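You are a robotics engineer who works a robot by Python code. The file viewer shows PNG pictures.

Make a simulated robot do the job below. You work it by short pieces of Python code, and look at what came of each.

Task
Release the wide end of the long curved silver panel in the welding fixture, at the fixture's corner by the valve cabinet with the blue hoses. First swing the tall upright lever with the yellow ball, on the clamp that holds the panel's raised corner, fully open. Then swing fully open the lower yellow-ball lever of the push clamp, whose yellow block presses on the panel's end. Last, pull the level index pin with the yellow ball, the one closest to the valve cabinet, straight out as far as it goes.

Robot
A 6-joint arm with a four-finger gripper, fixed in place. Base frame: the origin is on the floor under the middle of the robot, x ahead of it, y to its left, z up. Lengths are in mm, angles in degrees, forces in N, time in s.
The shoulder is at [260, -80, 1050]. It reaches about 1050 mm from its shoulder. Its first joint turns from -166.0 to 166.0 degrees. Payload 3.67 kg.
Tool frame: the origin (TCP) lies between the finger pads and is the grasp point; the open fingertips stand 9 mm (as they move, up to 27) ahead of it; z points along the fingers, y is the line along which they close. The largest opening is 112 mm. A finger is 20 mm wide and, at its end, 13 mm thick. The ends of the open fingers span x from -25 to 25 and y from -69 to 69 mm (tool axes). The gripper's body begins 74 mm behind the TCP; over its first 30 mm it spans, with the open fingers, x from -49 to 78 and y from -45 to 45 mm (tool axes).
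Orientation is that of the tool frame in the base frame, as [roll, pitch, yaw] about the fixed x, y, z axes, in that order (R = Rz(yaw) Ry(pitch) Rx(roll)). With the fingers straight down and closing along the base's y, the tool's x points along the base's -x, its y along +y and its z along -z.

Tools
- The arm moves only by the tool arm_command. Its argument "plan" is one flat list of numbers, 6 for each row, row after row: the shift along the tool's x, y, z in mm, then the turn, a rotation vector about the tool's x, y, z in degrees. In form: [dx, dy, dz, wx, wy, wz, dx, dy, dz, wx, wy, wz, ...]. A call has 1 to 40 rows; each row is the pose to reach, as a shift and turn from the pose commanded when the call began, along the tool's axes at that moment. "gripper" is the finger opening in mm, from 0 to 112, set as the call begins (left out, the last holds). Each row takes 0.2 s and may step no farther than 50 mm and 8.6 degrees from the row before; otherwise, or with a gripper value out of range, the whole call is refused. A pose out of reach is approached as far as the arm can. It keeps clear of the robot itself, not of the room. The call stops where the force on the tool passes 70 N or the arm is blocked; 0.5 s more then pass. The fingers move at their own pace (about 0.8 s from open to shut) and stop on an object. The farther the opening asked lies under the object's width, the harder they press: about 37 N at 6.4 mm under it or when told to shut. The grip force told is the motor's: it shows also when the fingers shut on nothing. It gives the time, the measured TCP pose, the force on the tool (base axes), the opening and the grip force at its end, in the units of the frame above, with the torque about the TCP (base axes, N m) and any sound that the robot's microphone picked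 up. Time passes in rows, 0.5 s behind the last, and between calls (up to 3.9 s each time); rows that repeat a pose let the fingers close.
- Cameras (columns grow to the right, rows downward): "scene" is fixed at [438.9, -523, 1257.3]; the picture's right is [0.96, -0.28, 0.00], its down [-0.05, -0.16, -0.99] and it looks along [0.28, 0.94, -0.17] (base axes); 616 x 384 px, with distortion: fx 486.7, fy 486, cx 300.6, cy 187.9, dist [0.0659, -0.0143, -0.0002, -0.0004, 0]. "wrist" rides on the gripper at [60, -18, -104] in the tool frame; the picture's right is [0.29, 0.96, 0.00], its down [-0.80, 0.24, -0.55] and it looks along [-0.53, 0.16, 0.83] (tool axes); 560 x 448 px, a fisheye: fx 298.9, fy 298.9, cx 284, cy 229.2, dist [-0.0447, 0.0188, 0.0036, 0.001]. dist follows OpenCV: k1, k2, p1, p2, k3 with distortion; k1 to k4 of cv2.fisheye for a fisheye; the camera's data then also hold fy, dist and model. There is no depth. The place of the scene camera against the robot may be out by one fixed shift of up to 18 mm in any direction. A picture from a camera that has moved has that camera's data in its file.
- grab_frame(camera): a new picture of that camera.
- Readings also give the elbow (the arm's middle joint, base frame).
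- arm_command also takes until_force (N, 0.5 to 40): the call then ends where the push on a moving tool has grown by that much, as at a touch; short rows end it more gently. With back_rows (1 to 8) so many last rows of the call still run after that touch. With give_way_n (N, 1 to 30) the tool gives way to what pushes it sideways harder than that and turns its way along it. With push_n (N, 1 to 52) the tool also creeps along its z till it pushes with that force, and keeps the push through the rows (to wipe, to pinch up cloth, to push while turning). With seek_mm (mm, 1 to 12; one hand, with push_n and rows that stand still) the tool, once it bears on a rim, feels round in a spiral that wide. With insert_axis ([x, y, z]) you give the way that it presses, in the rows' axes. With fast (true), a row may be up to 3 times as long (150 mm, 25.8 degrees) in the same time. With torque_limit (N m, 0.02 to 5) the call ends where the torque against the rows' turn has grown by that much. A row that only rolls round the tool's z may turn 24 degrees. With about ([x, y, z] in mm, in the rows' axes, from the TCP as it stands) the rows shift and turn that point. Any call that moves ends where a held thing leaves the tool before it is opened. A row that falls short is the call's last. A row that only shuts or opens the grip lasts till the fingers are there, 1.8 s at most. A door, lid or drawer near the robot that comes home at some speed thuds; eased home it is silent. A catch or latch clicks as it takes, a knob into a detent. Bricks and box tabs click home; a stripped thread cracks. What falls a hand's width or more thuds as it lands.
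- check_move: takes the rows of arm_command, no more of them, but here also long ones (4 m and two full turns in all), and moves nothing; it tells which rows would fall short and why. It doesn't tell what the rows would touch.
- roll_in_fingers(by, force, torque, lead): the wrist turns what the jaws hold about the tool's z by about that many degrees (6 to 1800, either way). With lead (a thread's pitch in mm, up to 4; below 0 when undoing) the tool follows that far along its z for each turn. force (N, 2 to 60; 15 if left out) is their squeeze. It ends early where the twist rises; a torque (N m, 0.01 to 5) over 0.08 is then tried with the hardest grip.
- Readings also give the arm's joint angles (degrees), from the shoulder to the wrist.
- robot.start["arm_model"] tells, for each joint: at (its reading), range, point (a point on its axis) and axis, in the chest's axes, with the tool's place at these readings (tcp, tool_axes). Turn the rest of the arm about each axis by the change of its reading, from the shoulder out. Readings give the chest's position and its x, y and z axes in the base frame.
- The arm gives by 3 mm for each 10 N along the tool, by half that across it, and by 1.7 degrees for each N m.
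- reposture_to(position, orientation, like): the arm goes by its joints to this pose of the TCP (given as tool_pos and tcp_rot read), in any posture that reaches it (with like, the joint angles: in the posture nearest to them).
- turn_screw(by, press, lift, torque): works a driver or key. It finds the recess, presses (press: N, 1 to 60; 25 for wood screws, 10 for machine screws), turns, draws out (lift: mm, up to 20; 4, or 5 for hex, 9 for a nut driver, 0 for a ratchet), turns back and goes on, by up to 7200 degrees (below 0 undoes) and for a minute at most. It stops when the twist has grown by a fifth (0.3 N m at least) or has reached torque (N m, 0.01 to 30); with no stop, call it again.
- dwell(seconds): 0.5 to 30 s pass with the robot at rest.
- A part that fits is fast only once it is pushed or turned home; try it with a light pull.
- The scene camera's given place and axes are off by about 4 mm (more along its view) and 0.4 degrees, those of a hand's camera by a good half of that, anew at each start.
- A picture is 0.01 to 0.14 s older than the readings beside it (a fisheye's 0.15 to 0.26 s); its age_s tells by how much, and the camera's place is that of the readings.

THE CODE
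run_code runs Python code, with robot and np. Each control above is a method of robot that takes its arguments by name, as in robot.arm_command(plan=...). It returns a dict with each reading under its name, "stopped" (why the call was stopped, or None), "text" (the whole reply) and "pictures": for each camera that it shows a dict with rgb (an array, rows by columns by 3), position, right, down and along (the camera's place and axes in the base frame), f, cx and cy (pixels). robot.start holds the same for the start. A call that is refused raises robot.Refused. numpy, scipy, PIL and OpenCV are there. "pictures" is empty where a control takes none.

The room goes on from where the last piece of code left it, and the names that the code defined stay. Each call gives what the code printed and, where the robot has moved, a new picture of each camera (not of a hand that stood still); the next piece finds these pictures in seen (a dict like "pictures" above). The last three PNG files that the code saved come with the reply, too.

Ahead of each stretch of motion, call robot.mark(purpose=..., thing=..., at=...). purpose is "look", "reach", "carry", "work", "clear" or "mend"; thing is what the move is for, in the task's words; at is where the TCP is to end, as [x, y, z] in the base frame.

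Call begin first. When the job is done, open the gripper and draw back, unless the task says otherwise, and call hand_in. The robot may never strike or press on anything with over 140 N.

Request:
begin()

```text
The code runs in /workdir/runs/start0.
time: 0.0
tool_pos: [374.9, 295.8, 1343.6]
tcp_rot: [180.0, 0.2, 179.9]
contact_force: [0.5, -0.3, -0.3]
torque: [0.03, 0.0, 0.0]
opening: 112.1
finger_force: 0.0
joint angles: [-83.2, -2.3, 0.0, 81.9, -0.1, 100.2, 83.2]
elbow: [264.9, -57.4, 1474.6]
chest position: [260.7, 0.4, 1048.8]
chest axes: [[1.0, -0.0002, -0.0011], [0.0002, 1.0, -0.0003], [0.0011, 0.0003, 1.0]]
at 0 s; pictures: scene, wrist
```

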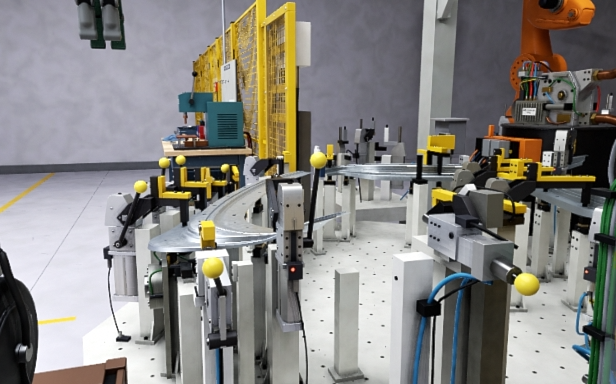

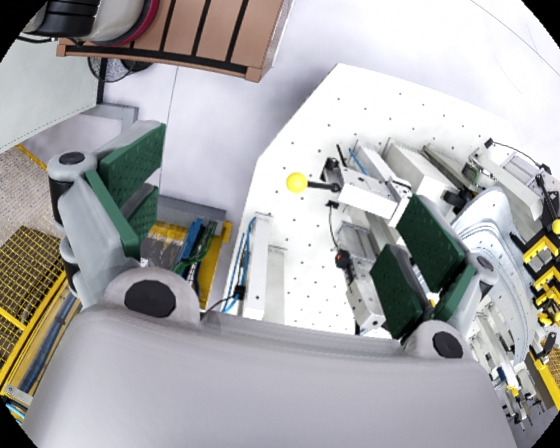

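```python
import numpy as np, cv2
from PIL import Image
s=robot.start
for k,v in s.items():
    if k!='pictures': print(k, v)
for k,p in s['pictures'].items():
    print(k,{a:(b if a!='rgb' else b.shape) for a,b in p.items()})
def up(rgb,name,box=None,sc=3):
    im=Image.fromarray(np.asarray(rgb).astype(np.uint8))
    if box: im=im.crop(box)
    im=im.resize((int(im.width*sc),int(im.height*sc)),Image.LANCZOS); im.save(name)
up(s['pictures']['scene']['rgb'],'a.png',(100,120,380,384),4.5)
up(s['pictures']['scene']['rgb'],'b.png',(370,110,616,384),4.5)
up(s['pictures']['wrist']['rgb'],'c.png',(220,100,560,400),4)
```

```text
stopped None
text time: 0.0
tool_pos: [374.9, 295.8, 1343.6]
tcp_rot: [180.0, 0.2, 179.9]
contact_force: [0.5, -0.3, -0.3]
torque: [0.03, 0.0, 0.0]
opening: 112.1
finger_force: 0.0
joint angles: [-83.2, -2.3, 0.0, 81.9, -0.1, 100.2, 83.2]
elbow: [264.9, -57.4, 1474.6]
chest position: [260.7, 0.4, 1048.8]
chest axes: [[1.0, -0.0002, -0.0011], [0.0002, 1.0, -0.0003], [0.0011, 0.0003, 1.0]]
time 0.0
tool_pos [374.9, 295.8, 1343.6]
tcp_rot [180.0, 0.2, 179.9]
contact_force [0.5, -0.3, -0.3]
torque [0.03, 0.0, 0.0]
opening 112.1
finger_force 0.0
joint angles [-83.2, -2.3, 0.0, 81.9, -0.1, 100.2, 83.2]
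elbow [264.9, -57.4, 1474.6]
chest position [260.7, 0.4, 1048.8]
chest axes [[1.0, -0.0002, -0.0011], [0.0002, 1.0, -0.0003], [0.0011, 0.0003, 1.0]]
arm_model {'at': [-83.21, -2.27, 0.0, 81.93, -0.11, 100.24, 83.23], 'range': [[-164.0, 164.0], [-84.0, 118.0], [0.0, 0.0], [2.0, 147.0], [-164.0, 164.0], [-115.0, 115.0], [-172.0, 172.0]], 'point': [[-1.0, -80.3, -149.0], [-1.2, -80.4, 1.0], [-1.9, -85.4, 128.1], [1.1, -57.5, 426.3], [14.2, 52.9, 487.3], [112.4, 294.5, 533.6], [112.6, 294.6, 463.6]], 'axis': [[0.0011, 0.0003, -1.0], [-0.993, 0.1182, -0.0011], [0.0, 0.0, 0.0], [-0.993, 0.1182, -0.0011], [0.1161, 0.9768, 0.18], [-0.9929, 0.1186, -0.0029], [0.0032, 0.0019, -1.0]], 'slides': [False, False, False, False, False, False, False], 'tcp': [113.1, 294.9, 297.1], 'tool_axes': [[-1.0, 0.0007, -0.0032], [0.0007, 1.0, 0.0019], [0.0032, 0.0019, -1.0]]}
scene {'position': array([ 438.9, -523. , 1257.3]), 'right': array([ 0.9592, -0.2827,  0.    ]), 'down': array([-0.0486, -0.1649, -0.9851]), 'along': array([ 0.2785,  0.9449, -0.1719]), 'f': 486.7, 'cx': 300.6, 'cy': 187.9, 'fy': 486.0, 'dist': array([ 0.0659, -0.0143, -0.0002, -0.0004,  0.    ]), 'model': 'radial', 'age_s': 0.111, 'rgb': (384, 616, 3)}
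wrist {'position': array([ 316.4,  278.5, 1449.8]), 'right': array([-0.2863,  0.9582,  0.0012]), 'down': array([0.7973, 0.2376, 0.555 ]), 'along': array([ 0.5314,  0.1598, -0.8319]), 'f': 298.9, 'cx': 284.0, 'cy': 229.2, 'fy': 298.9, 'dist': array([-0.0447,  0.0188,  0.0036,  0.001 ]), 'model': 'fisheye', 'age_s': 0.227, 'rgb': (448, 560, 3)}
at 0 s; pictures: a.png, b.png, c.png
```

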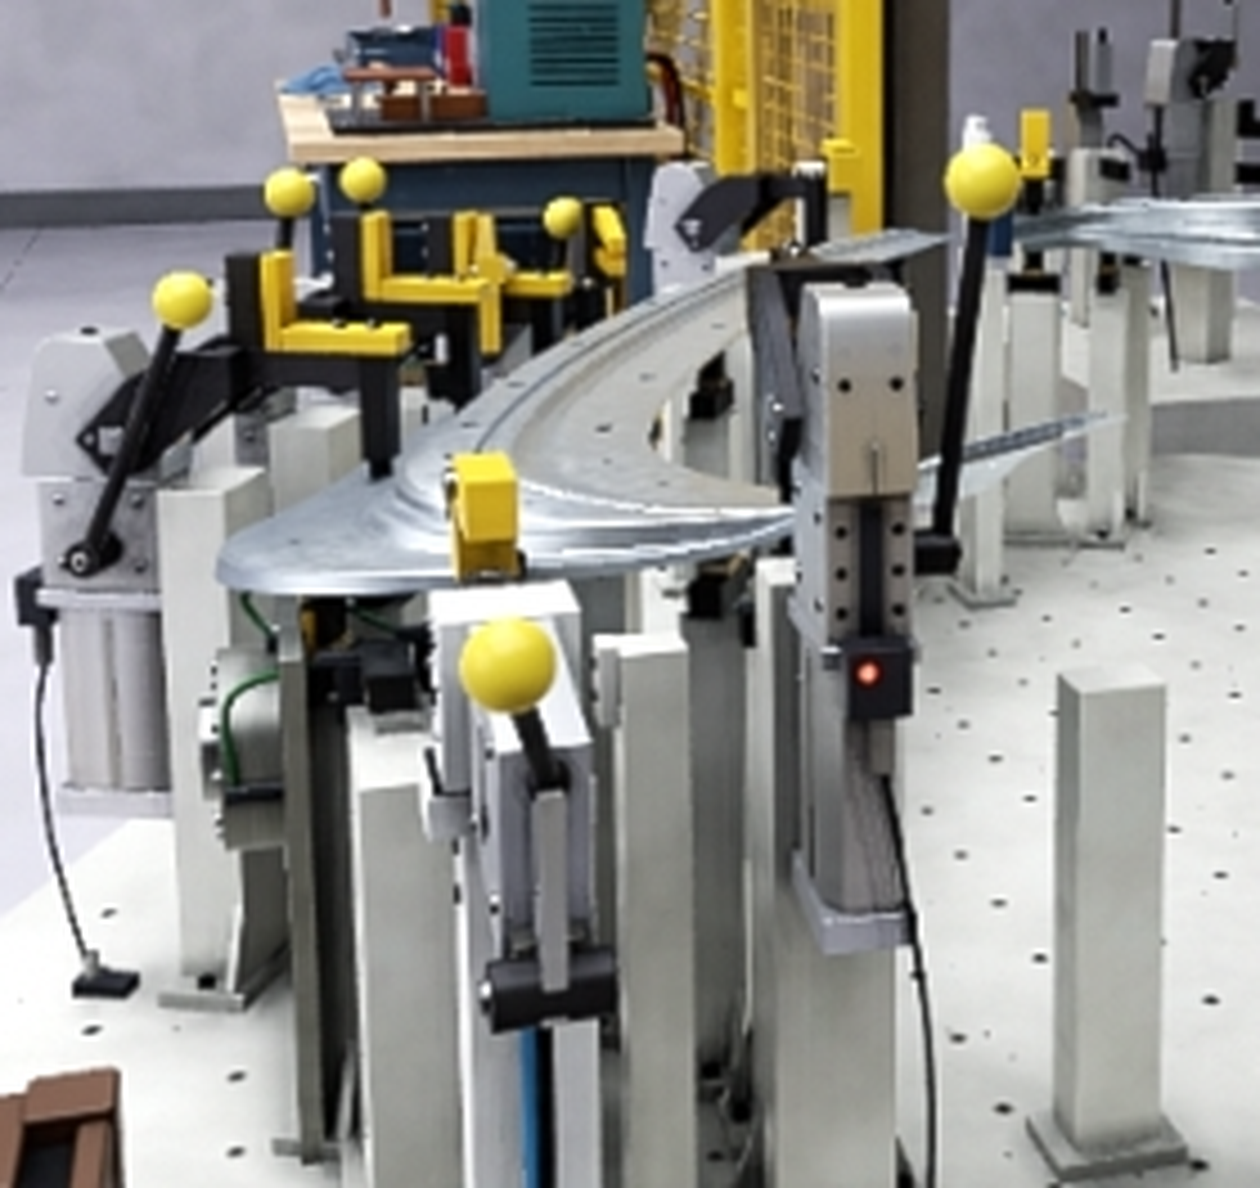

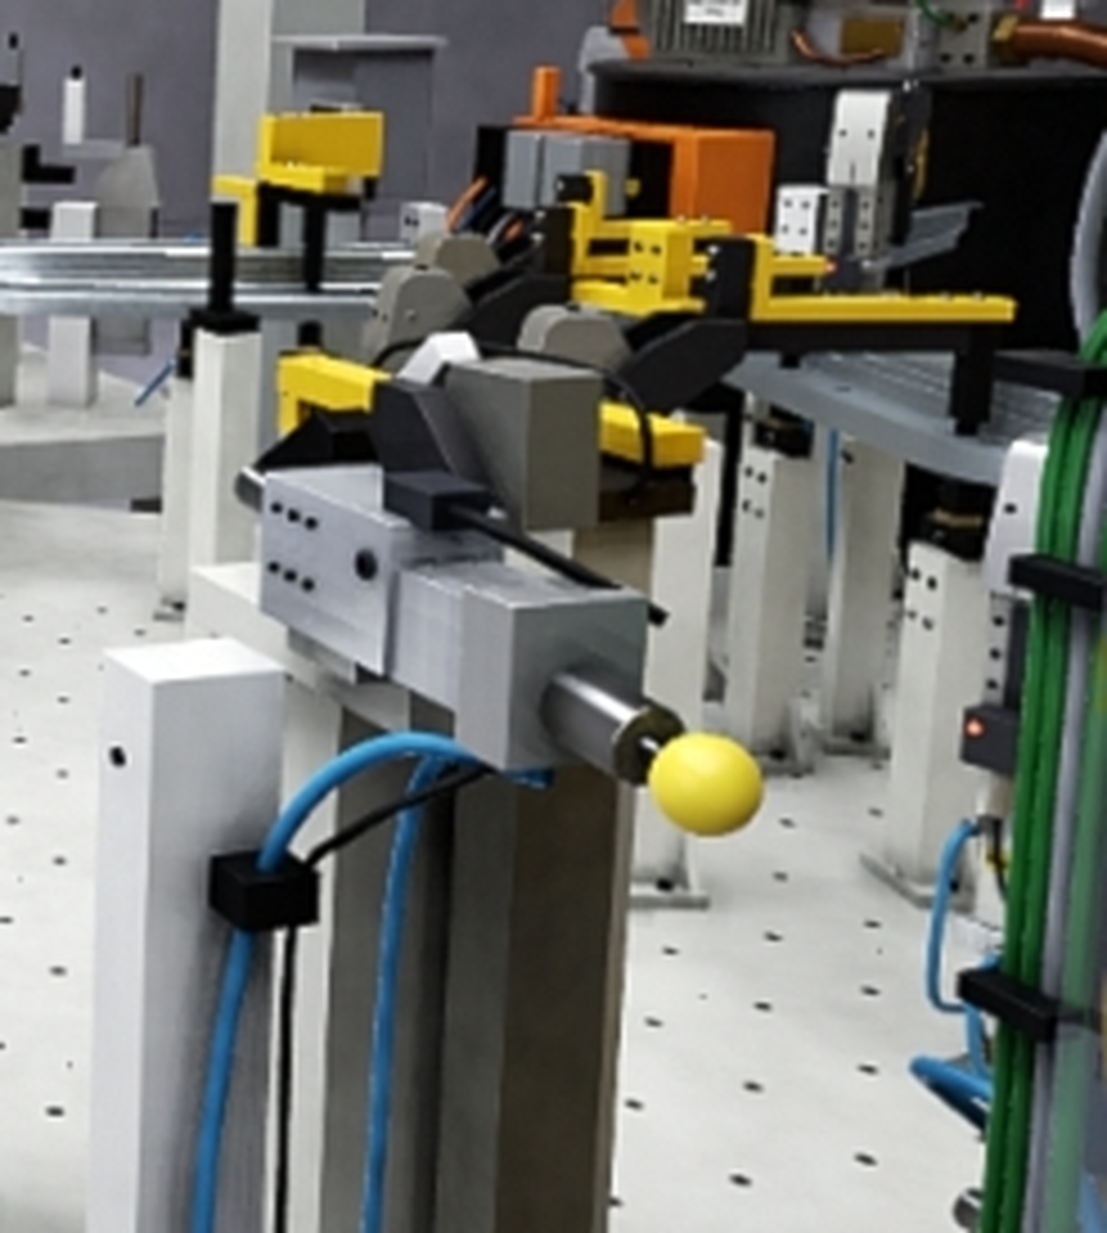

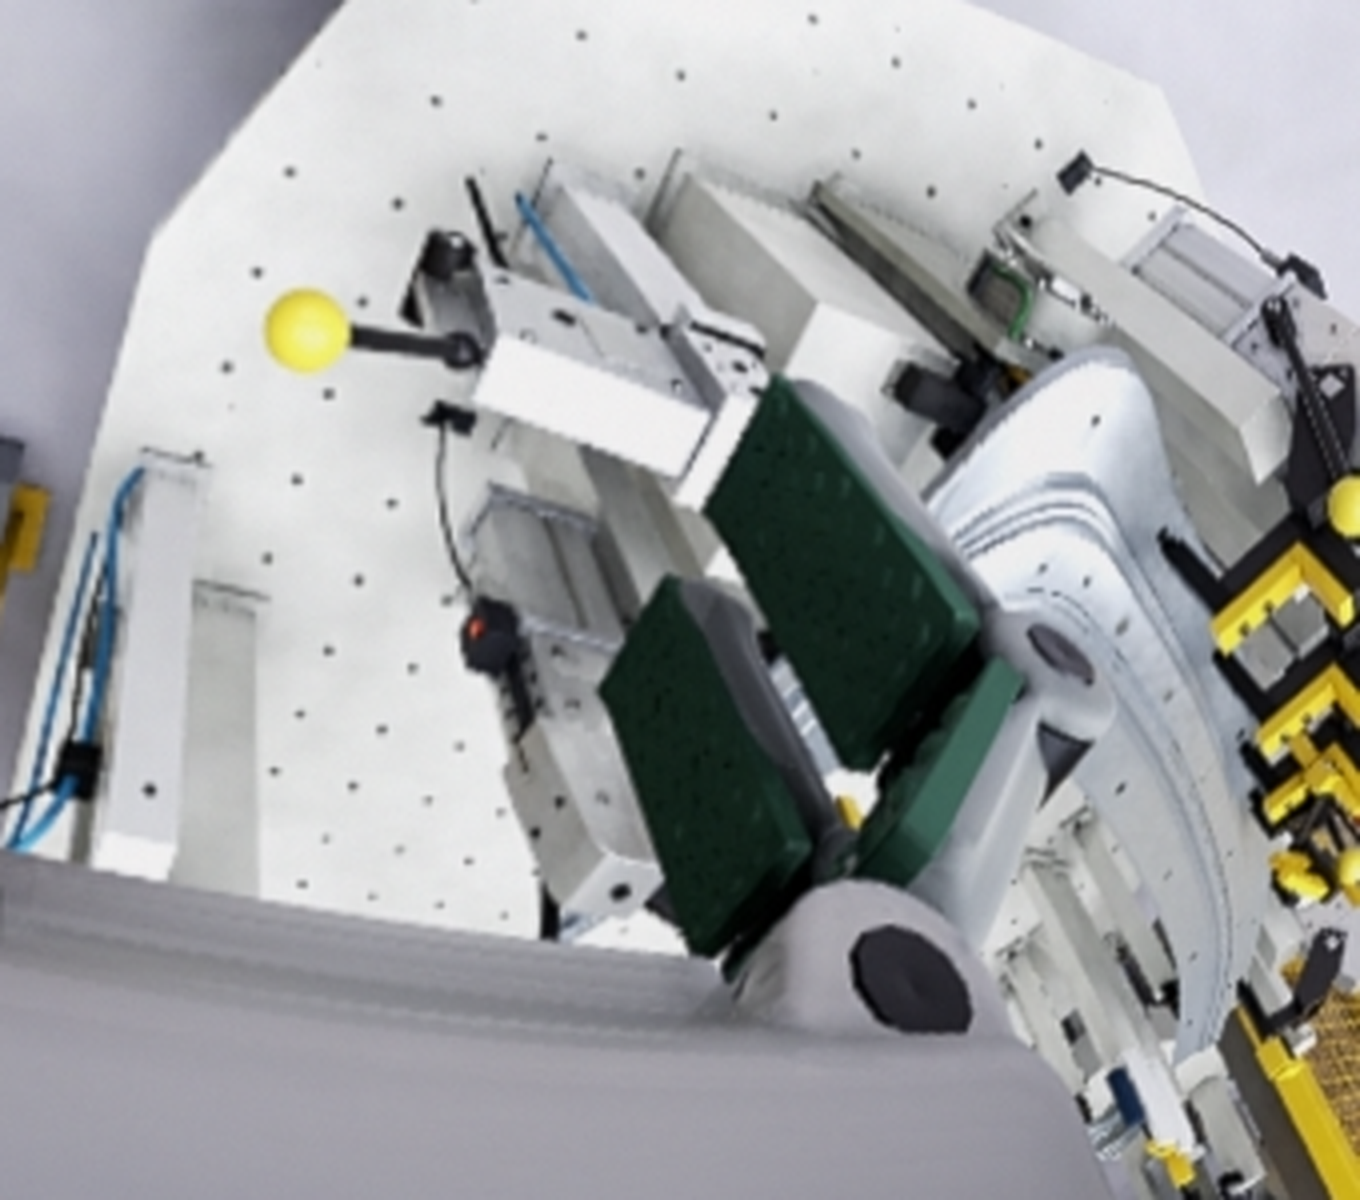

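```python
from scipy.spatial.transform import Rotation as Rot
from scipy.optimize import least_squares
np.set_printoptions(precision=2,suppress=True)
def ray(p,uv):
    uv=np.asarray(uv,float).reshape(-1,1,2)
    K=np.array([[p['f'],0,p['cx']],[0,p['fy'],p['cy']],[0,0,1]])
    if p['model']=='fisheye':
        xy=(uv.reshape(-1,2)-[p['cx'],p['cy']])/[p['f'],p['fy']]
        td=np.linalg.norm(xy,axis=1); th=td.copy(); k=p['dist']
        for i in range(20):
            f=th*(1+k[0]*th**2+k[1]*th**4+k[2]*th**6+k[3]*th**8)-td
            df=1+3*k[0]*th**2+5*k[1]*th**4+7*k[2]*th**6+9*k[3]*th**8
            th-=f/df
        d=np.c_[xy/np.maximum(td,1e-9)[:,None]*np.sin(th)[:,None],np.cos(th)]
    else:
        xy=cv2.undistortPoints(uv,K,np.array(p['dist'])).reshape(-1,2)
        d=np.c_[xy,np.ones(len(xy))]
    M=np.array([p['right'],p['down'],p['along']])
    d=d@M; d/=np.linalg.norm(d,axis=1)[:,None]
    return d if len(d)>1 else d[0]
def proj(p,X):
    X=np.asarray(X,float).reshape(-1,3)
    M=np.array([p['right'],p['down'],p['along']])
    c=(X-p['position'])@M.T
    if p['model']=='fisheye':
        r=np.linalg.norm(c[:,:2],axis=1); th=np.arctan2(r,c[:,2]); k=p['dist']
        td=th*(1+k[0]*th**2+k[1]*th**4+k[2]*th**6+k[3]*th**8)
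        uv=c[:,:2]/np.maximum(r,1e-9)[:,None]*td[:,None]*[p['f'],p['fy']]+[p['cx'],p['cy']]
    else:
        K=np.array([[p['f'],0,p['cx']],[0,p['fy'],p['cy']],[0,0,1]])
        uv=cv2.projectPoints(c,np.zeros(3),np.zeros(3),K,np.array(p['dist']))[0].reshape(-1,2)
    return uv if len(uv)>1 else uv[0]
def tri(obs):
    A=np.zeros((3,3));b=np.zeros(3)
    rs=[]
    for p,uv in obs:
        d=ray(p,uv) if len(uv)==2 else np.asarray(uv)
        P=np.eye(3)-np.outer(d,d);A+=P;b+=P@p['position'];rs.append((P,p['position']))
    X=np.linalg.solve(A,b)
    return X,[round(float(np.linalg.norm(P@(X-o))),1) for P,o in rs]
def ball(p,uv,r,show=None):
    # fit cone to the yellow blob's outline
    rgb=np.asarray(p['rgb']).astype(np.float32)
    yl=np.minimum(rgb[...,0],rgb[...,1])-rgb[...,2]
    from scipy.ndimage import map_coordinates
    c=np.array(uv,float)
    for it in range(3):
        pts=[]
        for a in np.linspace(0,2*np.pi,72,endpoint=False):
            t=np.arange(0.4*r,1.6*r+2,0.1)
            v=map_coordinates(yl,[c[1]+t*np.sin(a),c[0]+t*np.cos(a)],order=1)
            hi=np.median(v[(t>0.55*r)&(t<0.8*r)]); lo=np.median(v[t>1.3*r])
            if hi-lo<40: continue
            idx=np.where((v<(hi+lo)/2)&(t>0.7*r))[0]
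            if len(idx): pts.append(c+t[idx[0]]*np.array([np.cos(a),np.sin(a)]))
        pts=np.array(pts); D=ray(p,pts)
        def res(x):
            return (np.arccos(np.clip(D@ray(p,x[:2]),-1,1))-x[2])*p['f']
        o=least_squares(res,[c[0],c[1],r/p['f']],loss='soft_l1',f_scale=0.3,x_scale=[1,1,0.003])
        c=o.x[:2]
    return c,o.x[2],np.std(o.fun),len(pts)
S0=s['pictures']['scene'];W0=s['pictures']['wrist']
bs={}
for n,p,uv,r in [('tall',S0,(318,160),8.3),('push',S0,(212.7,267.7),10.5),('pin',S0,(527,284),12),('pushW',W0,(296.5,182.5),10.5),('left',S0,(140.5,186.5),6.5)]:
    bs[n]=ball(p,uv,r);print(n,bs[n],1/np.sin(bs[n][1]))
X,e=tri([(S0,bs['push'][0]),(W0,bs['pushW'][0])]);print(X,e)
print(np.linalg.norm(X-S0['position'])*np.sin(bs['push'][1]),np.linalg.norm(X-W0['position'])*np.sin(bs['pushW'][1]))
for R in (19,20):
  for n in ('tall','push','pin','left'):
    print(R,n,S0['position']+ray(S0,bs[n][0])*R/np.sin(bs[n][1]))
```

```text
tall (array([317.92, 159.73]), np.float64(0.0166995269332799), np.float64(0.20422789427007215), 65) 59.884719162469004
push (array([212.38, 267.06]), np.float64(0.020479327918955806), np.float64(0.10962787267464205), 72) 48.83314080699896
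pin (array([526.07, 283.38]), np.float64(0.01985031640019767), np.float64(0.15341844528016615), 72) 50.38033930377955
pushW (array([296.24, 182.31]), np.float64(0.03468337854682153), np.float64(0.1479234538340276), 72) 28.838035955708524
left (array([140.12, 186.17]), np.float64(0.012029202274453366), np.float64(0.13941122805889017), 72) 83.13303696639478
[528.48 365.84 953.15] [0.2, 0.2]
19.324969844672044 18.969861303863745
19 tall [ 796.99  549.1  1126.95]
19 push [526.77 350.88 958.18]
19 pin [1045.23  149.26  946.31]
19 left [ 385.88 1035.26 1004.46]
20 tall [ 815.83  605.52 1120.09]
20 push [531.39 396.88 942.43]
20 pin [1077.14  184.64  929.94]
20 left [ 383.08 1117.27  991.15]
at 0 s; pictures: none, as the robot has not moved
```

```python
def ortho(p,o,ex,ey,w,h,sc,name,grid=50):
    # plane picture: pixel (u,v) -> o+ex*u/sc+ey*v/sc
    U,V=np.meshgrid(np.arange(int(w*sc))/sc,np.arange(int(h*sc))/sc)
    X=np.array(o)+U[...,None]*np.array(ex)+V[...,None]*np.array(ey)
    uv=proj(p,X.reshape(-1,3)).reshape(U.shape+(2,)).astype(np.float32)
    im=cv2.remap(np.asarray(p['rgb']).astype(np.uint8),uv[...,0],uv[...,1],cv2.INTER_CUBIC)
    if grid:
        for g in range(0,int(w),grid):
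            cv2.line(im,(int(g*sc),0),(int(g*sc),10),(255,0,0),1); cv2.putText(im,str(int(round(np.dot(o,ex)+g))),(int(g*sc)+2,20),0,0.4,(255,0,0),1)
        for g in range(0,int(h),grid):
            cv2.line(im,(0,int(g*sc)),(10,int(g*sc)),(255,0,0),1); cv2.putText(im,str(int(round(np.dot(o,ey)+g))),(12,int(g*sc)+4),0,0.4,(255,0,0),1)
    Image.fromarray(im).save(name)
ortho(W0,[300,1000,950],[1,0,0],[0,-1,0],900,900,1.4,'a.png')
up(S0['rgb'],'b.png',(250,140,350,340),7)
up(S0['rgb'],'c.png',(170,210,270,384),7)
```

```text
at 0 s; pictures: a.png, b.png, c.png
```

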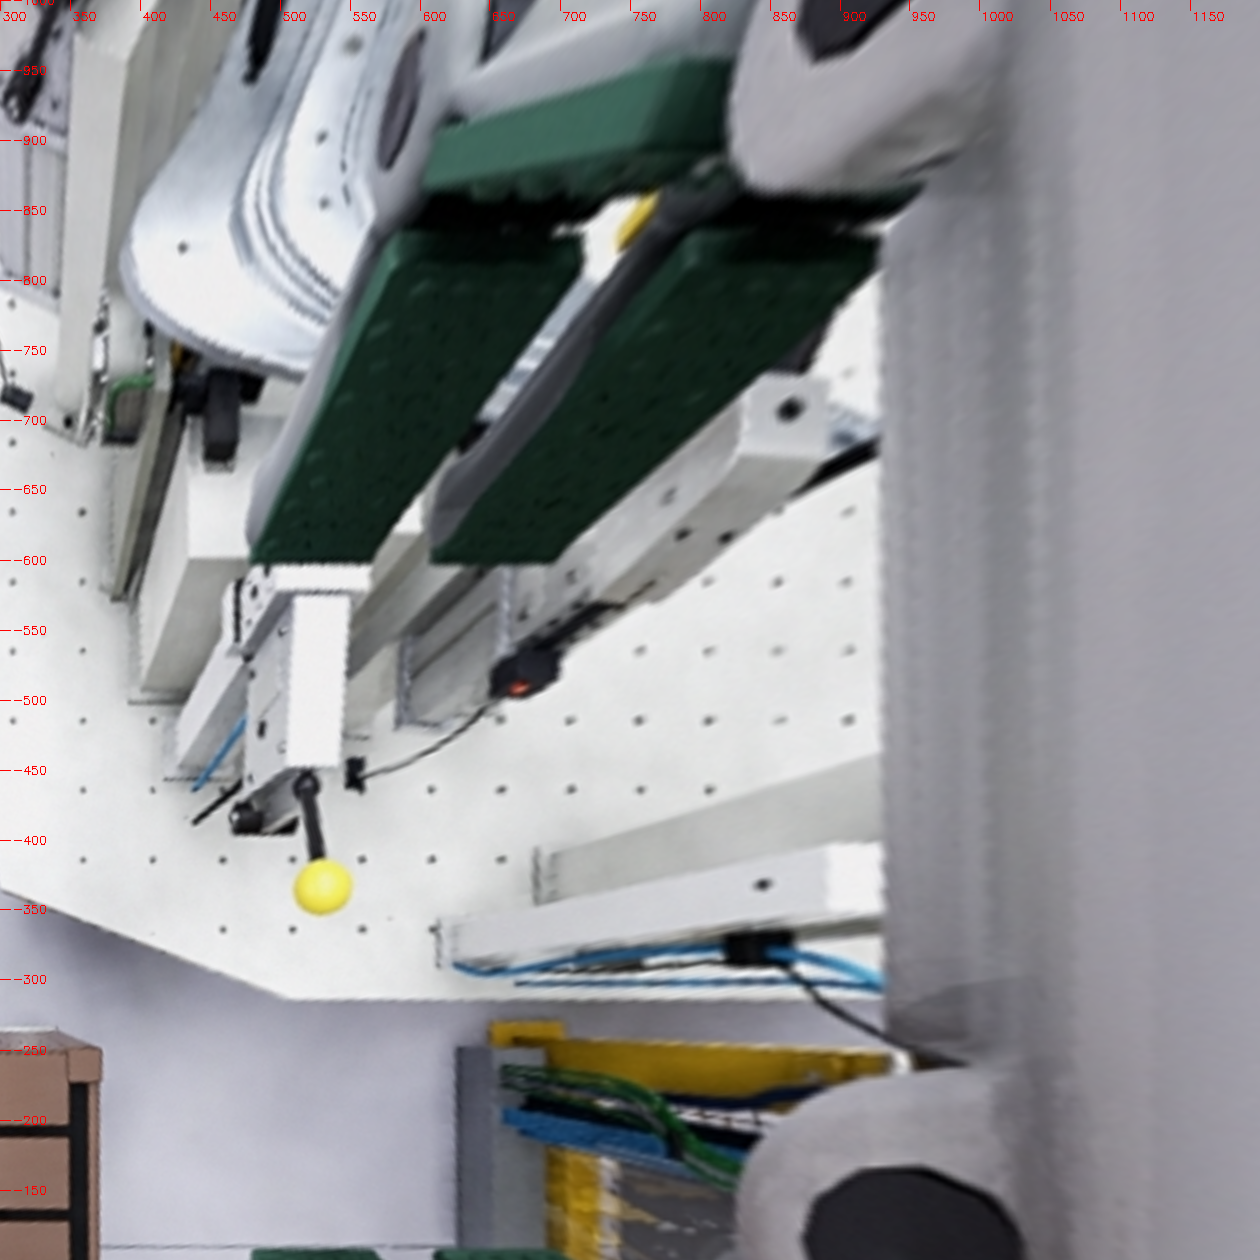

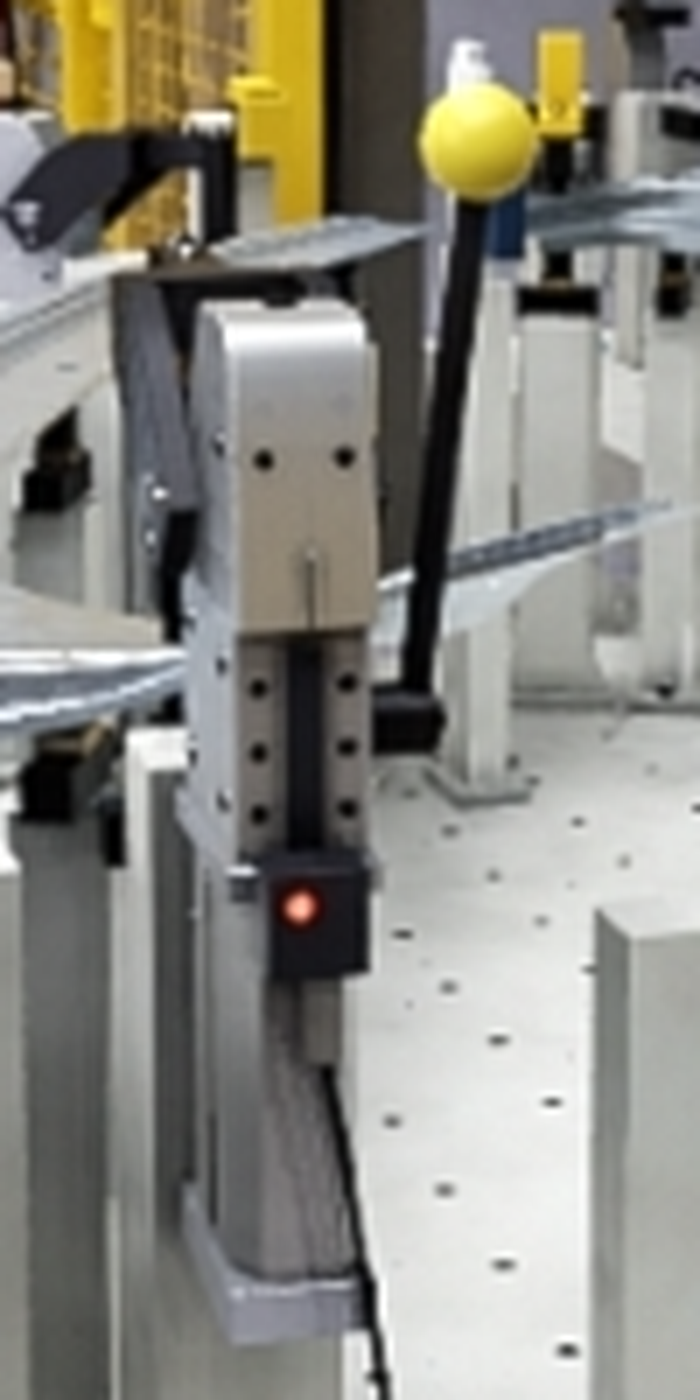

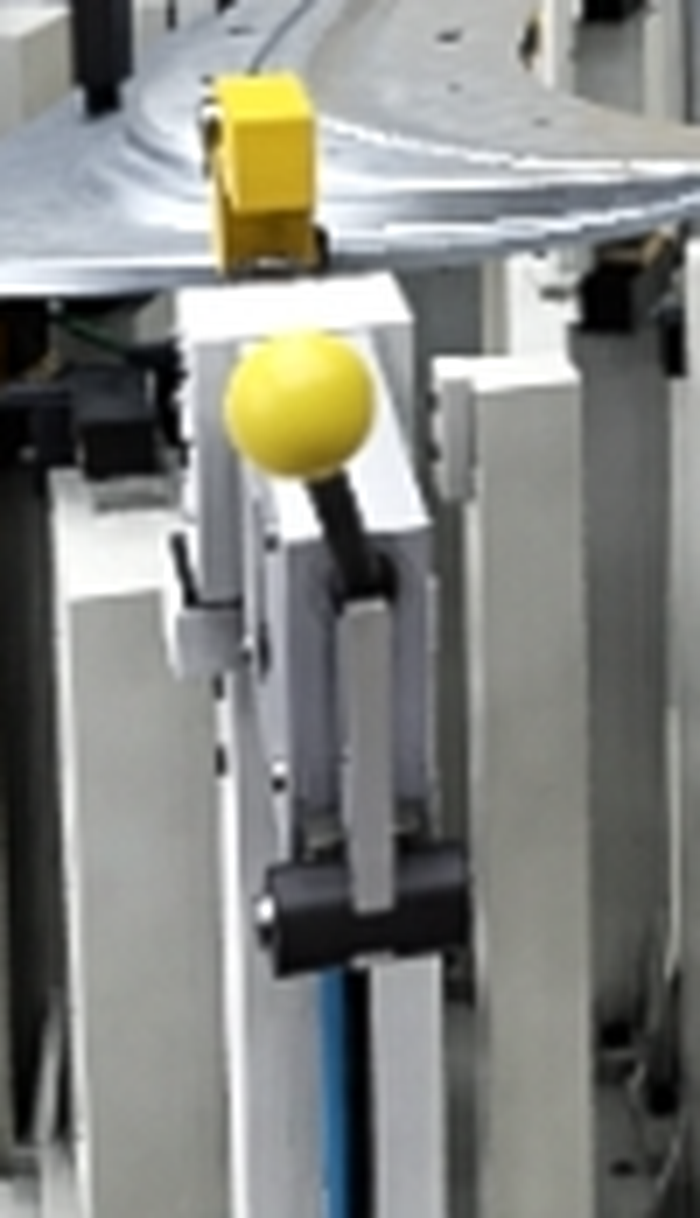

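```python
def px(u,v,box,sc): return (u/sc+box[0]-0.5, v/sc+box[1]-0.5)
B=(250,140);C=(170,210);Wb=(220,100)
for n,a,b in [('push hub L',px(265,915,C,7),px(452,243,Wb,4)),
 ('push rod base',px(362,590,C,7),px(462,350,Wb,4)),
 ('push body top near L',px(287,540,C,7),px(474,400,Wb,4)),
 ('LED',px(300,906,B,7),px(478,628,Wb,4)),
 ('top screw',px(283,298,B,7),px(620,891,Wb,4)),
 ('hole L',px(263,458,B,7),px(559,802,Wb,4)),
 ('hole R',px(345,456,B,7),px(535,832,Wb,4)),
 ]:
    print(n,*tri([(S0,a),(W0,b)]))
def onplane(p,uv,ax,val):
    d=ray(p,uv);o=p['position'];return o+d*(val-o[ax])/d[ax]
for y in (520,540,560,580,600):
    print(y,'hub',onplane(S0,px(415,718,B,7),1,y),'ball',onplane(S0,bs['tall'][0],1,y))
up(W0['rgb'],'a.png',(310,230,420,350),10)
up(W0['rgb'],'b.png',(275,130,420,240),9)
up(S0['rgb'],'c.png',(100,160,200,300),8)
```

```text
push hub L [525.48 467.42 758.12] [1.8, 1.8]
push rod base [555.28 468.59 856.94] [0.2, 0.2]
push body top near L [550.68 473.5  882.19] [18.7, 18.7]
LED [732.62 549.51 865.41] [2.3, 2.3]
top screw [ 743.08  610.19 1064.42] [3.7, 3.7]
hole L [ 726.97  573.42 1016.99] [2.0, 2.0]
hole R [ 755.23  572.19 1015.79] [2.6, 2.6]
520 hub [766.14 520.   938.65] ball [ 787.27  520.   1130.48]
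540 hub [772.42 540.   932.53] ball [ 793.95  540.   1128.05]
560 hub [778.69 560.   926.42] ball [ 800.63  560.   1125.62]
580 hub [784.97 580.   920.31] ball [ 807.31  580.   1123.19]
600 hub [791.25 600.   914.2 ] ball [ 813.99  600.   1120.76]
at 0 s; pictures: a.png, b.png, c.png
```

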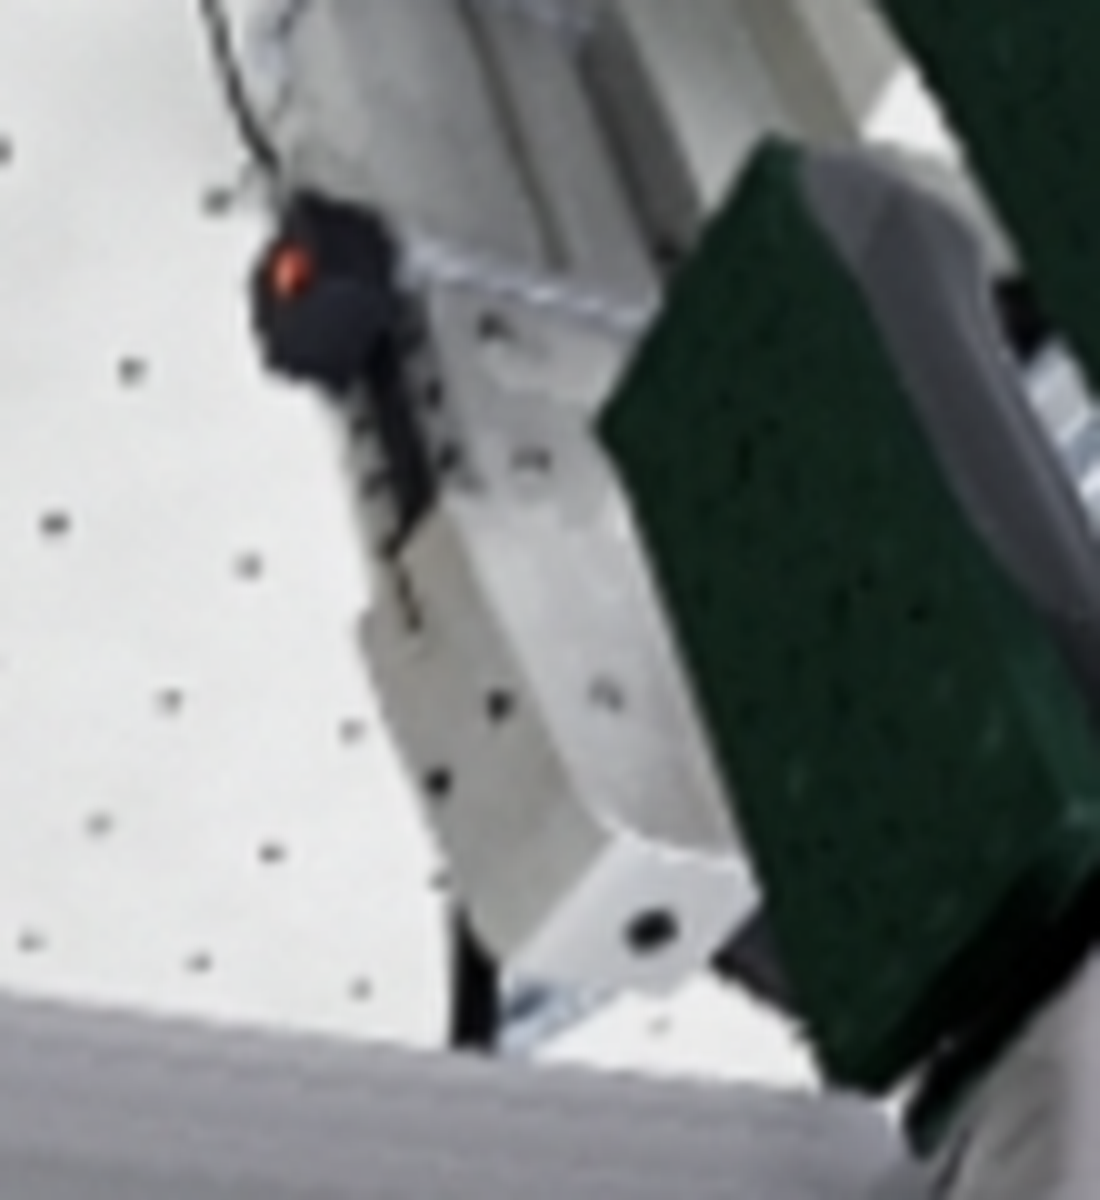

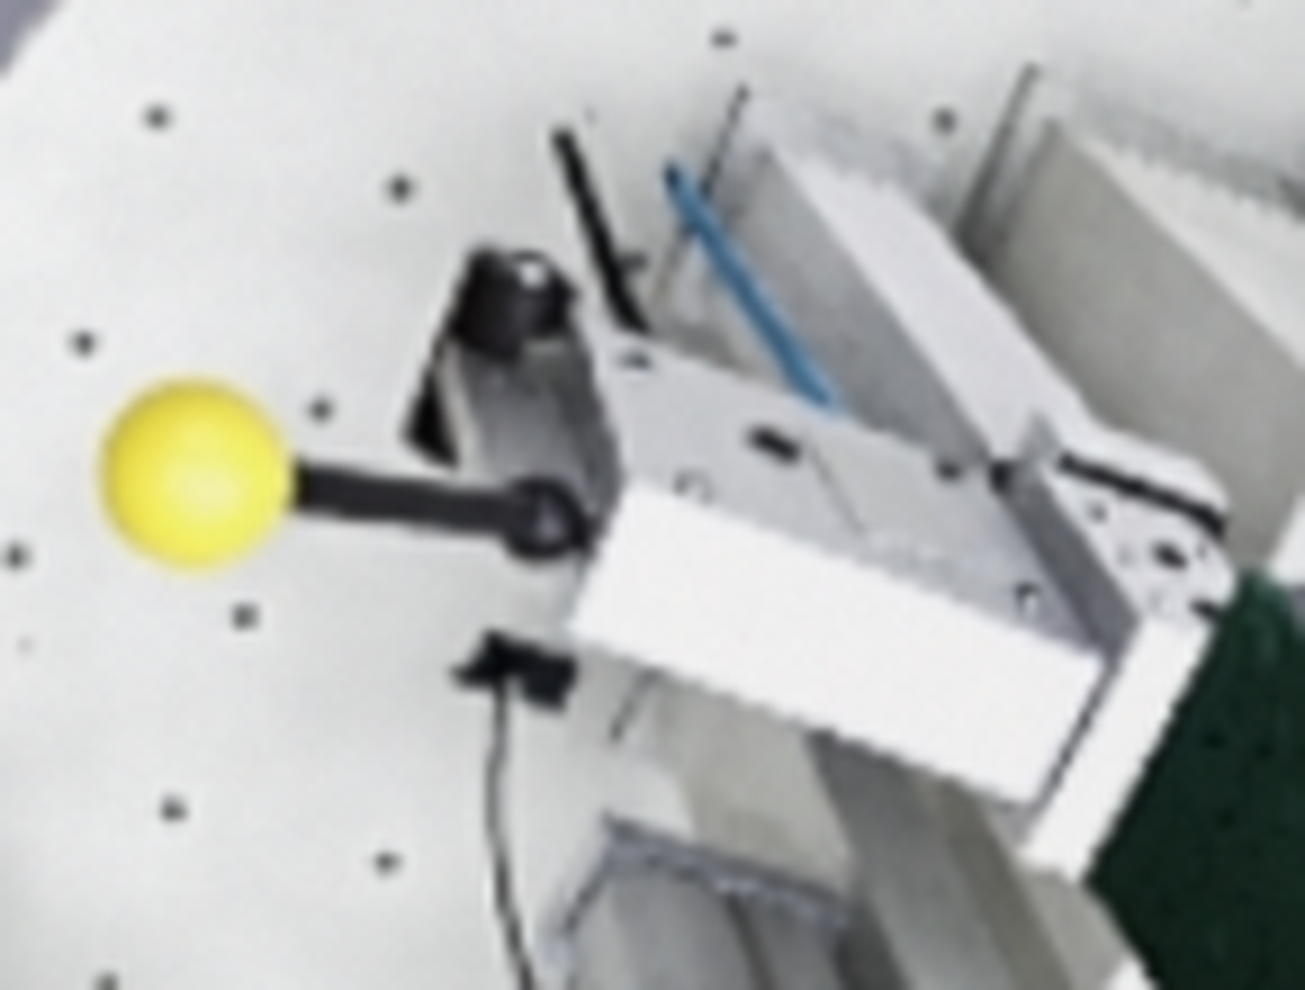

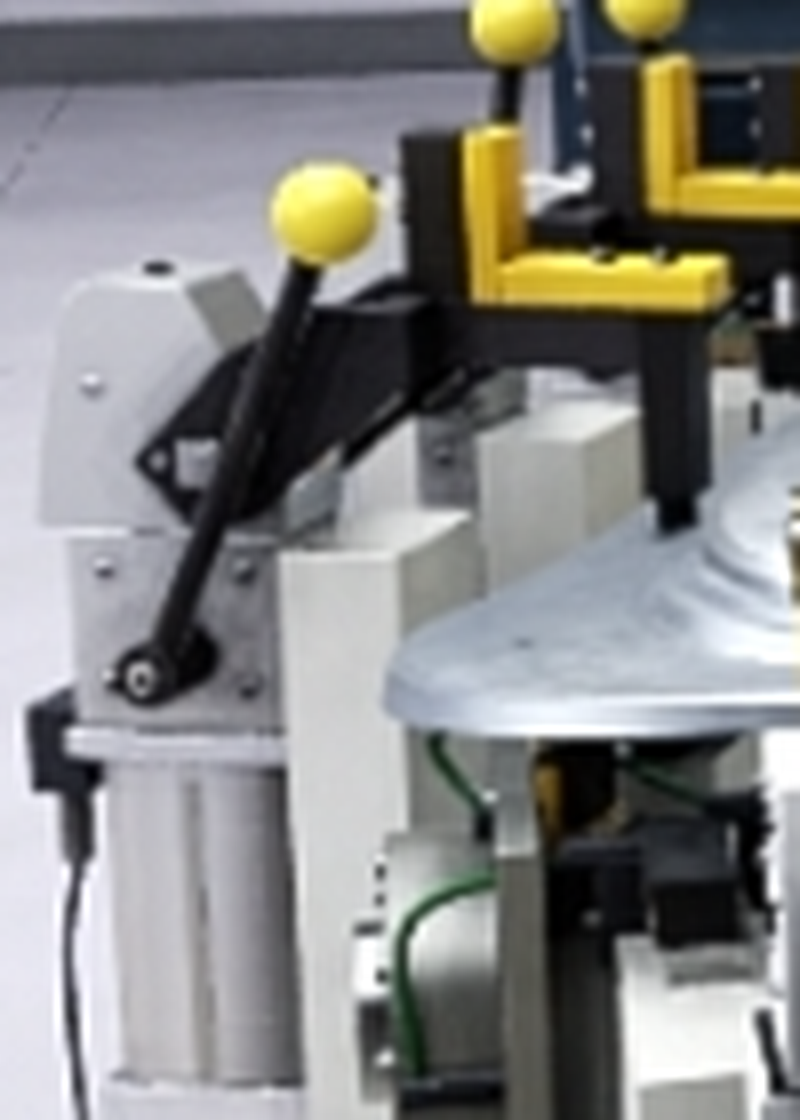

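```python
am=s['arm_model'];CH=np.array(s['chest position']);CA=np.array(s['chest axes']).T
J=[0,1,3,4,5,6]
q0=np.array(am['at'])[J];PT=np.array(am['point'])[J];AX=np.array(am['axis'])[J];AX/=np.linalg.norm(AX,axis=1)[:,None]
RG=np.array(am['range'])[J]
def fk(q,full=False):
    R=np.eye(3);t=np.zeros(3);pts=[]
    for i in range(6):
        pts.append(CH+CA@(R@PT[i]+t))
        Ri=Rot.from_rotvec(AX[i]*np.radians(q[i]-q0[i])).as_matrix()
        t=t+R@(PT[i]-Ri@PT[i]);R=R@Ri
    p=CH+CA@(R@np.array(am['tcp'])+t);Rt=CA@R@np.array(am['tool_axes']).T
    return (p,Rt,np.array(pts)) if full else (p,Rt)
def ik(p,R,qi):
    def res(q):
        a,b=fk(q);return np.r_[a-p,Rot.from_matrix(b@R.T).as_rotvec()*300]
    o=least_squares(res,np.clip(qi,RG[:,0]+.01,RG[:,1]-.01),bounds=(RG[:,0],RG[:,1]))
    return o.x,np.linalg.norm(o.fun)
def Rhand(tilt,yaw=0,camup=False):
    # tilt from straight down toward +y; closing along x; yaw about base z
    t=np.radians(tilt);z=np.array([0,np.sin(t),-np.cos(t)]);y=np.array([1.,0,0])*(1 if camup else -1)
    return Rot.from_euler('z',yaw,degrees=True).as_matrix()@np.c_[np.cross(y,z),y,z]
print(fk(q0))
print('crate',tri([(S0,(126,359)),(W0,(258,80))]))
def arc(H,r,a,x): return np.array([x,H[0]-r*np.sin(np.radians(a)),H[1]+r*np.cos(np.radians(a))])
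for camup in (False,True):
    print('camup',camup)
    q=np.array([-50,40,60,0,40,140 if camup else -30.])
    for a,t in [(0,55),(30,60),(60,65),(90,70),(120,80),(140,90)]:
        p=arc((615,910),210,a,815);q,e=ik(p,Rhand(t,0,camup),q);print(' tall',a,t,p,q,round(e,1))
    for a,t in [(27,20),(60,30),(90,40),(120,55),(150,70)]:
        p=arc((467,758),220,a,528);q,e=ik(p,Rhand(t,0,camup),q);print(' push',a,t,p,q,round(e,1))
    for yy in (185,100):
      for t,yw in [(90,0),(60,0),(90,-30),(70,-45)]:
        p=np.array([1077,yy,930]);q,e=ik(p,Rhand(t,yw,camup),q);print(' pin',t,yw,p,q,round(e,1))
```

```text
(array([ 374.19,  295.37, 1345.69]), array([[-1.,  0.,  0.],
       [ 0.,  1.,  0.],
       [-0.,  0., -1.]]))
crate (array([378.21, 245.23, 857.75]), [0.7, 0.7])
camup False
 tall 0 55 [ 815.  615. 1120.] [-45.84  55.06  34.32  44.54  54.46 -58.9 ] 0.0
 tall 30 60 [ 815.    510.   1091.87] [-37.35  43.09  62.49  63.69  50.19 -85.56] 0.0
 tall 60 65 [ 815.    433.13 1015.  ] [ -29.37   43.49   77.02   80.06   53.32 -110.56] 0.0
 tall 90 70 [815. 405. 910.] [ -25.11   53.14   80.69   91.97   58.37 -129.89] 0.0
 tall 120 80 [815.   433.13 805.  ] [ -25.24   69.75   72.26  104.11   66.72 -142.68] 0.0
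 tall 140 90 [815.   480.01 749.13] [ -27.89   83.57   57.76  112.44   73.01 -144.71] 0.0
 push 27 20 [528.   367.12 954.02] [-61.96  19.29 116.95  20.44  27.45 -44.9 ] 0.0
 push 60 30 [528.   276.47 868.  ] [ -44.15   24.31  128.53   76.61   21.65 -117.38] 0.0
 push 90 40 [528. 247. 758.] [ -28.37   45.05  131.08  111.68   37.79 -172.  ] 10.3
 push 120 55 [528.   276.47 648.  ] [ -26.16   67.71  114.24  108.22   53.43 -172.  ] 55.1
 push 150 70 [528.   357.   567.47] [ -31.83   87.85   93.43  115.03   69.65 -172.  ] 57.3
 pin 90 0 [1077  185  930] [ -2.04  92.46   2.    90.01  85.78 -94.46] 18.6
 pin 60 0 [1077  185  930] [ -6.75  84.74   2.43  59.5   84.07 -84.15] 13.0
 pin 90 -30 [1077  185  930] [  -2.95   68.51   56.91  110.58   63.69 -130.27] 0.0
 pin 70 -45 [1077  185  930] [  -7.78   56.74   68.35  104.8    36.02 -122.66] 0.0
 pin 90 0 [1077  100  930] [  3.93  92.45   2.    89.54  91.6  -94.46] 19.8
 pin 60 0 [1077  100  930] [ -0.74  84.71   2.4   59.91  89.45 -87.14] 11.5
 pin 90 -30 [1077  100  930] [   3.58   68.24   57.28  106.09   68.78 -128.55] 0.0
 pin 70 -45 [1077  100  930] [  -0.91   55.81   70.3   100.51   41.7  -122.29] 0.0
camup True
 tall 0 55 [ 815.  615. 1120.] [-45.84  55.06  34.33  44.55  54.46 121.09] 0.0
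 tall 30 60 [ 815.    510.   1091.87] [-37.34  43.1   62.49  63.69  50.2   94.43] 0.0
 tall 60 65 [ 815.    433.13 1015.  ] [-29.37  43.49  77.02  80.06  53.32  69.44] 0.0
 tall 90 70 [815. 405. 910.] [-25.11  53.14  80.69  91.97  58.38  50.11] 0.0
 tall 120 80 [815.   433.13 805.  ] [-25.24  69.76  72.25 104.11  66.72  37.32] 0.0
 tall 140 90 [815.   480.01 749.13] [-27.88  83.58  57.74 112.43  73.01  35.29] 0.0
 push 27 20 [528.   367.12 954.02] [-61.95  19.29 116.95  20.45  27.45 135.08] 0.0
 push 60 30 [528.   276.47 868.  ] [-44.14  24.32 128.53  76.62  21.65  62.6 ] 0.0
 push 90 40 [528. 247. 758.] [-27.63  46.   132.77 116.31  39.45   1.71] 0.0
 push 120 55 [528.   276.47 648.  ] [-24.59  71.59 121.46 121.78  61.2  -13.55] 0.0
 push 150 70 [528.   357.   567.47] [-32.11  89.23 100.96 124.74  75.62  -8.89] 0.0
 pin 90 0 [1077  185  930] [-2.04 92.47  2.   90.01 85.78 85.54] 18.7
 pin 60 0 [1077  185  930] [-6.75 84.74  2.43 59.5  84.06 95.85] 13.0
 pin 90 -30 [1077  185  930] [ -2.95  68.52  56.9  110.58  63.69  49.73] 0.0
 pin 70 -45 [1077  185  930] [ -7.78  56.75  68.35 104.81  36.02  57.33] 0.0
 pin 90 0 [1077  100  930] [ 3.93 92.45  2.   89.54 91.6  85.53] 19.8
 pin 60 0 [1077  100  930] [-0.74 84.72  2.4  59.91 89.45 92.86] 11.6
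 pin 90 -30 [1077  100  930] [  3.59  68.25  57.27 106.09  68.78  51.45] 0.0
 pin 70 -45 [1077  100  930] [ -0.9   55.82  70.3  100.51  41.7   57.7 ] 0.0
at 0 s; pictures: none, as the robot has not moved
```

```python
from scipy.spatial.transform import Slerp
from scipy.interpolate import CubicSpline
def pose(r): return np.array(r['tool_pos'],float),Rot.from_euler('xyz',r['tcp_rot'],degrees=True).as_matrix()
CMD=list(pose(s)); LAST=s
def rows_of(poses,base=None):
    p0,R0=base or CMD
    return [float(v) for p,R in poses for v in np.r_[R0.T@(p-p0),Rot.from_matrix(R0.T@R).as_rotvec(degrees=True)]]
def path(keys,vmax=42,wmax=7.5,ease=3):
    # keys: list of (p,R) starting at the present pose; smooth spline, eased at both ends
    P=np.array([k[0] for k in keys]);Rs=Rot.from_matrix([k[1] for k in keys])
    seg=[max(np.linalg.norm(P[i+1]-P[i])/vmax,np.degrees((Rs[i].inv()*Rs[i+1]).magnitude())/wmax,1e-3) for i in range(len(P)-1)]
    T=np.r_[0,np.cumsum(seg)]
    cs=CubicSpline(T,P,bc_type='natural');sl=Slerp(T,Rs)
    tt=np.linspace(0,T[-1],600);pp=cs(tt);rr=sl(tt)
    d=np.maximum(np.linalg.norm(np.diff(pp,axis=0),axis=1)/vmax,np.degrees((rr[:-1].inv()*rr[1:]).magnitude())/wmax)
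    L=np.r_[0,np.cumsum(d)]
    n=int(np.ceil(L[-1]))+ease
    v=np.array([min(1,(i+1)/(ease+1),(n-i)/(ease+1)) for i in range(n)])
    u=np.cumsum(v)/v.sum()*L[-1]
    t=np.clip(np.interp(u,L,tt),0,T[-1])
    return [(cs(a),sl(a).as_matrix()) for a in t]
def brief(r):
    print({k:r.get(k) for k in ('stopped','time','tool_pos','tcp_rot','contact_force','torque','opening','finger_force','joint angles','elbow')})
    known=('time','tool_pos','tcp_rot','contact_force','torque','opening','finger_force','joint angles','elbow','chest')
    ex=[l for l in r['text'].split('\n') if not l.startswith(known)]
    if ex: print(ex)
def run(poses,**kw):
    global CMD,LAST
    r=robot.arm_command(plan=rows_of(poses),**kw);LAST=r
    if r['stopped'] or 'give_way_n' in kw: CMD=list(pose(r))
    else: CMD=[np.array(poses[-1][0]),np.array(poses[-1][1])]
    brief(r);return r
def jq(r): return np.array(r['joint angles'])[J]
def sim(poses,q=None,every=3):
    q=jq(LAST) if q is None else q
    for i,(p,R) in enumerate(poses):
        q,e=ik(p,R,q)
        if i%every==0 or i==len(poses)-1:
            f=fk(q,True)[2];print(i,np.round(p),np.round(q),round(e,1),'elb',np.round(f[2]),'wr',np.round(f[4]))
    return q
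TB=np.array([814,600,1121.]);RT=Rhand(55,0,True)
pre=TB-RT[:,2]*100
pl=path([tuple(CMD),(pre,RT)])
sim(pl)
print(robot.check_move(plan=rows_of(pl))['text'])
robot.mark(purpose='reach',thing='tall upright lever with the yellow ball',at=[float(v) for v in pre])
r1=run(pl,gripper=75)
```

```text
0 [ 383.  300. 1341.] [-82.  -2.  82.   1.  99.  83.] 0.0 elb [ 263.  -53. 1475.] wr [ 385.  297. 1577.]
3 [ 453.  335. 1314.] [-69.   3.  80.   9.  91.  84.] 0.0 elb [ 283.  -20. 1471.] wr [ 480.  300. 1546.]
6 [ 547.  383. 1279.] [-56.  12.  74.  21.  83.  88.] 0.0 elb [ 330.   25. 1456.] wr [ 592.  300. 1496.]
9 [ 641.  431. 1243.] [-48.  22.  68.  32.  74.  95.] 0.0 elb [ 390.   63. 1430.] wr [ 686.  301. 1436.]
12 [ 736.  478. 1208.] [-42.  32.  60.  42.  65. 104.] 0.0 elb [ 450.   93. 1389.] wr [ 763.  308. 1370.]
15 [ 806.  514. 1181.] [-40.  40.  52.  48.  57. 112.] 0.0 elb [ 493.  116. 1348.] wr [ 809.  322. 1320.]
16 [ 814.  518. 1178.] [-40.  41.  51.  49.  57. 113.] 0.0 elb [ 497.  119. 1342.] wr [ 814.  324. 1314.]
every row is in reach
{'stopped': None, 'time': 4.4, 'tool_pos': [813.9, 518.3, 1181.8], 'tcp_rot': [-179.7, -55.1, 89.8], 'contact_force': [-0.6, -0.4, 0.7], 'torque': [-0.03, -0.01, 0.05], 'opening': 74.9, 'finger_force': 0.1, 'joint angles': [-40.0, 40.6, 0.0, 51.8, 48.8, 56.6, 113.6], 'elbow': [492.4, 116.0, 1345.0]}
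["joints allow a turn about the tool's z of: [50.0, -280.0]"]
at 4 s; pictures: scene, wrist
```

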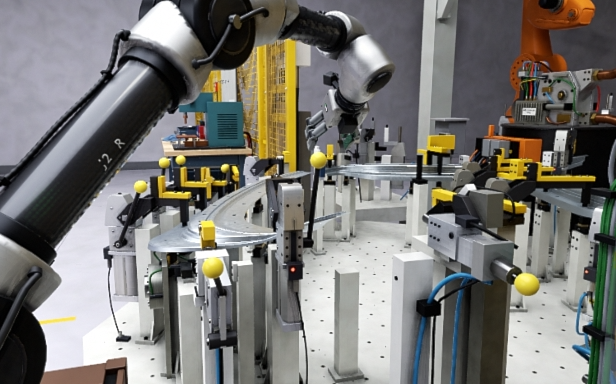

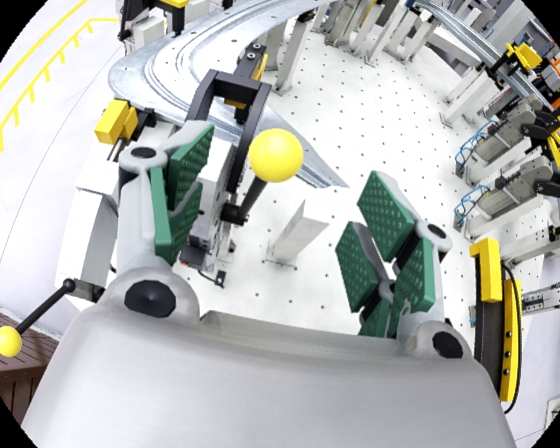

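```python
W1=seen['wrist'];S1=seen['scene']
b1=ball(W1,(276,155),27);print(b1)
X,e=tri([(S0,bs['tall'][0]),(W1,b1[0])]);print(X,e,np.linalg.norm(X-W1['position'])*np.sin(b1[1]),np.linalg.norm(X-S0['position'])*np.sin(bs['tall'][1]))
print(W1['position']+ray(W1,b1[0])*20/np.sin(b1[1]))
up(W1['rgb'],'a.png',(160,40,360,300),5)
up(W1['rgb'],'b.png',(0,80,170,380),4)
```

```text
(array([275.15, 154.58]), np.float64(0.0902724876229219), np.float64(0.2604370840066719), 72)
[ 809.86  588.51 1122.21] [0.3, 0.3] 18.570602133436687 19.6967908922844
[ 810.65  597.92 1109.47]
at 4 s; pictures: a.png, b.png
```

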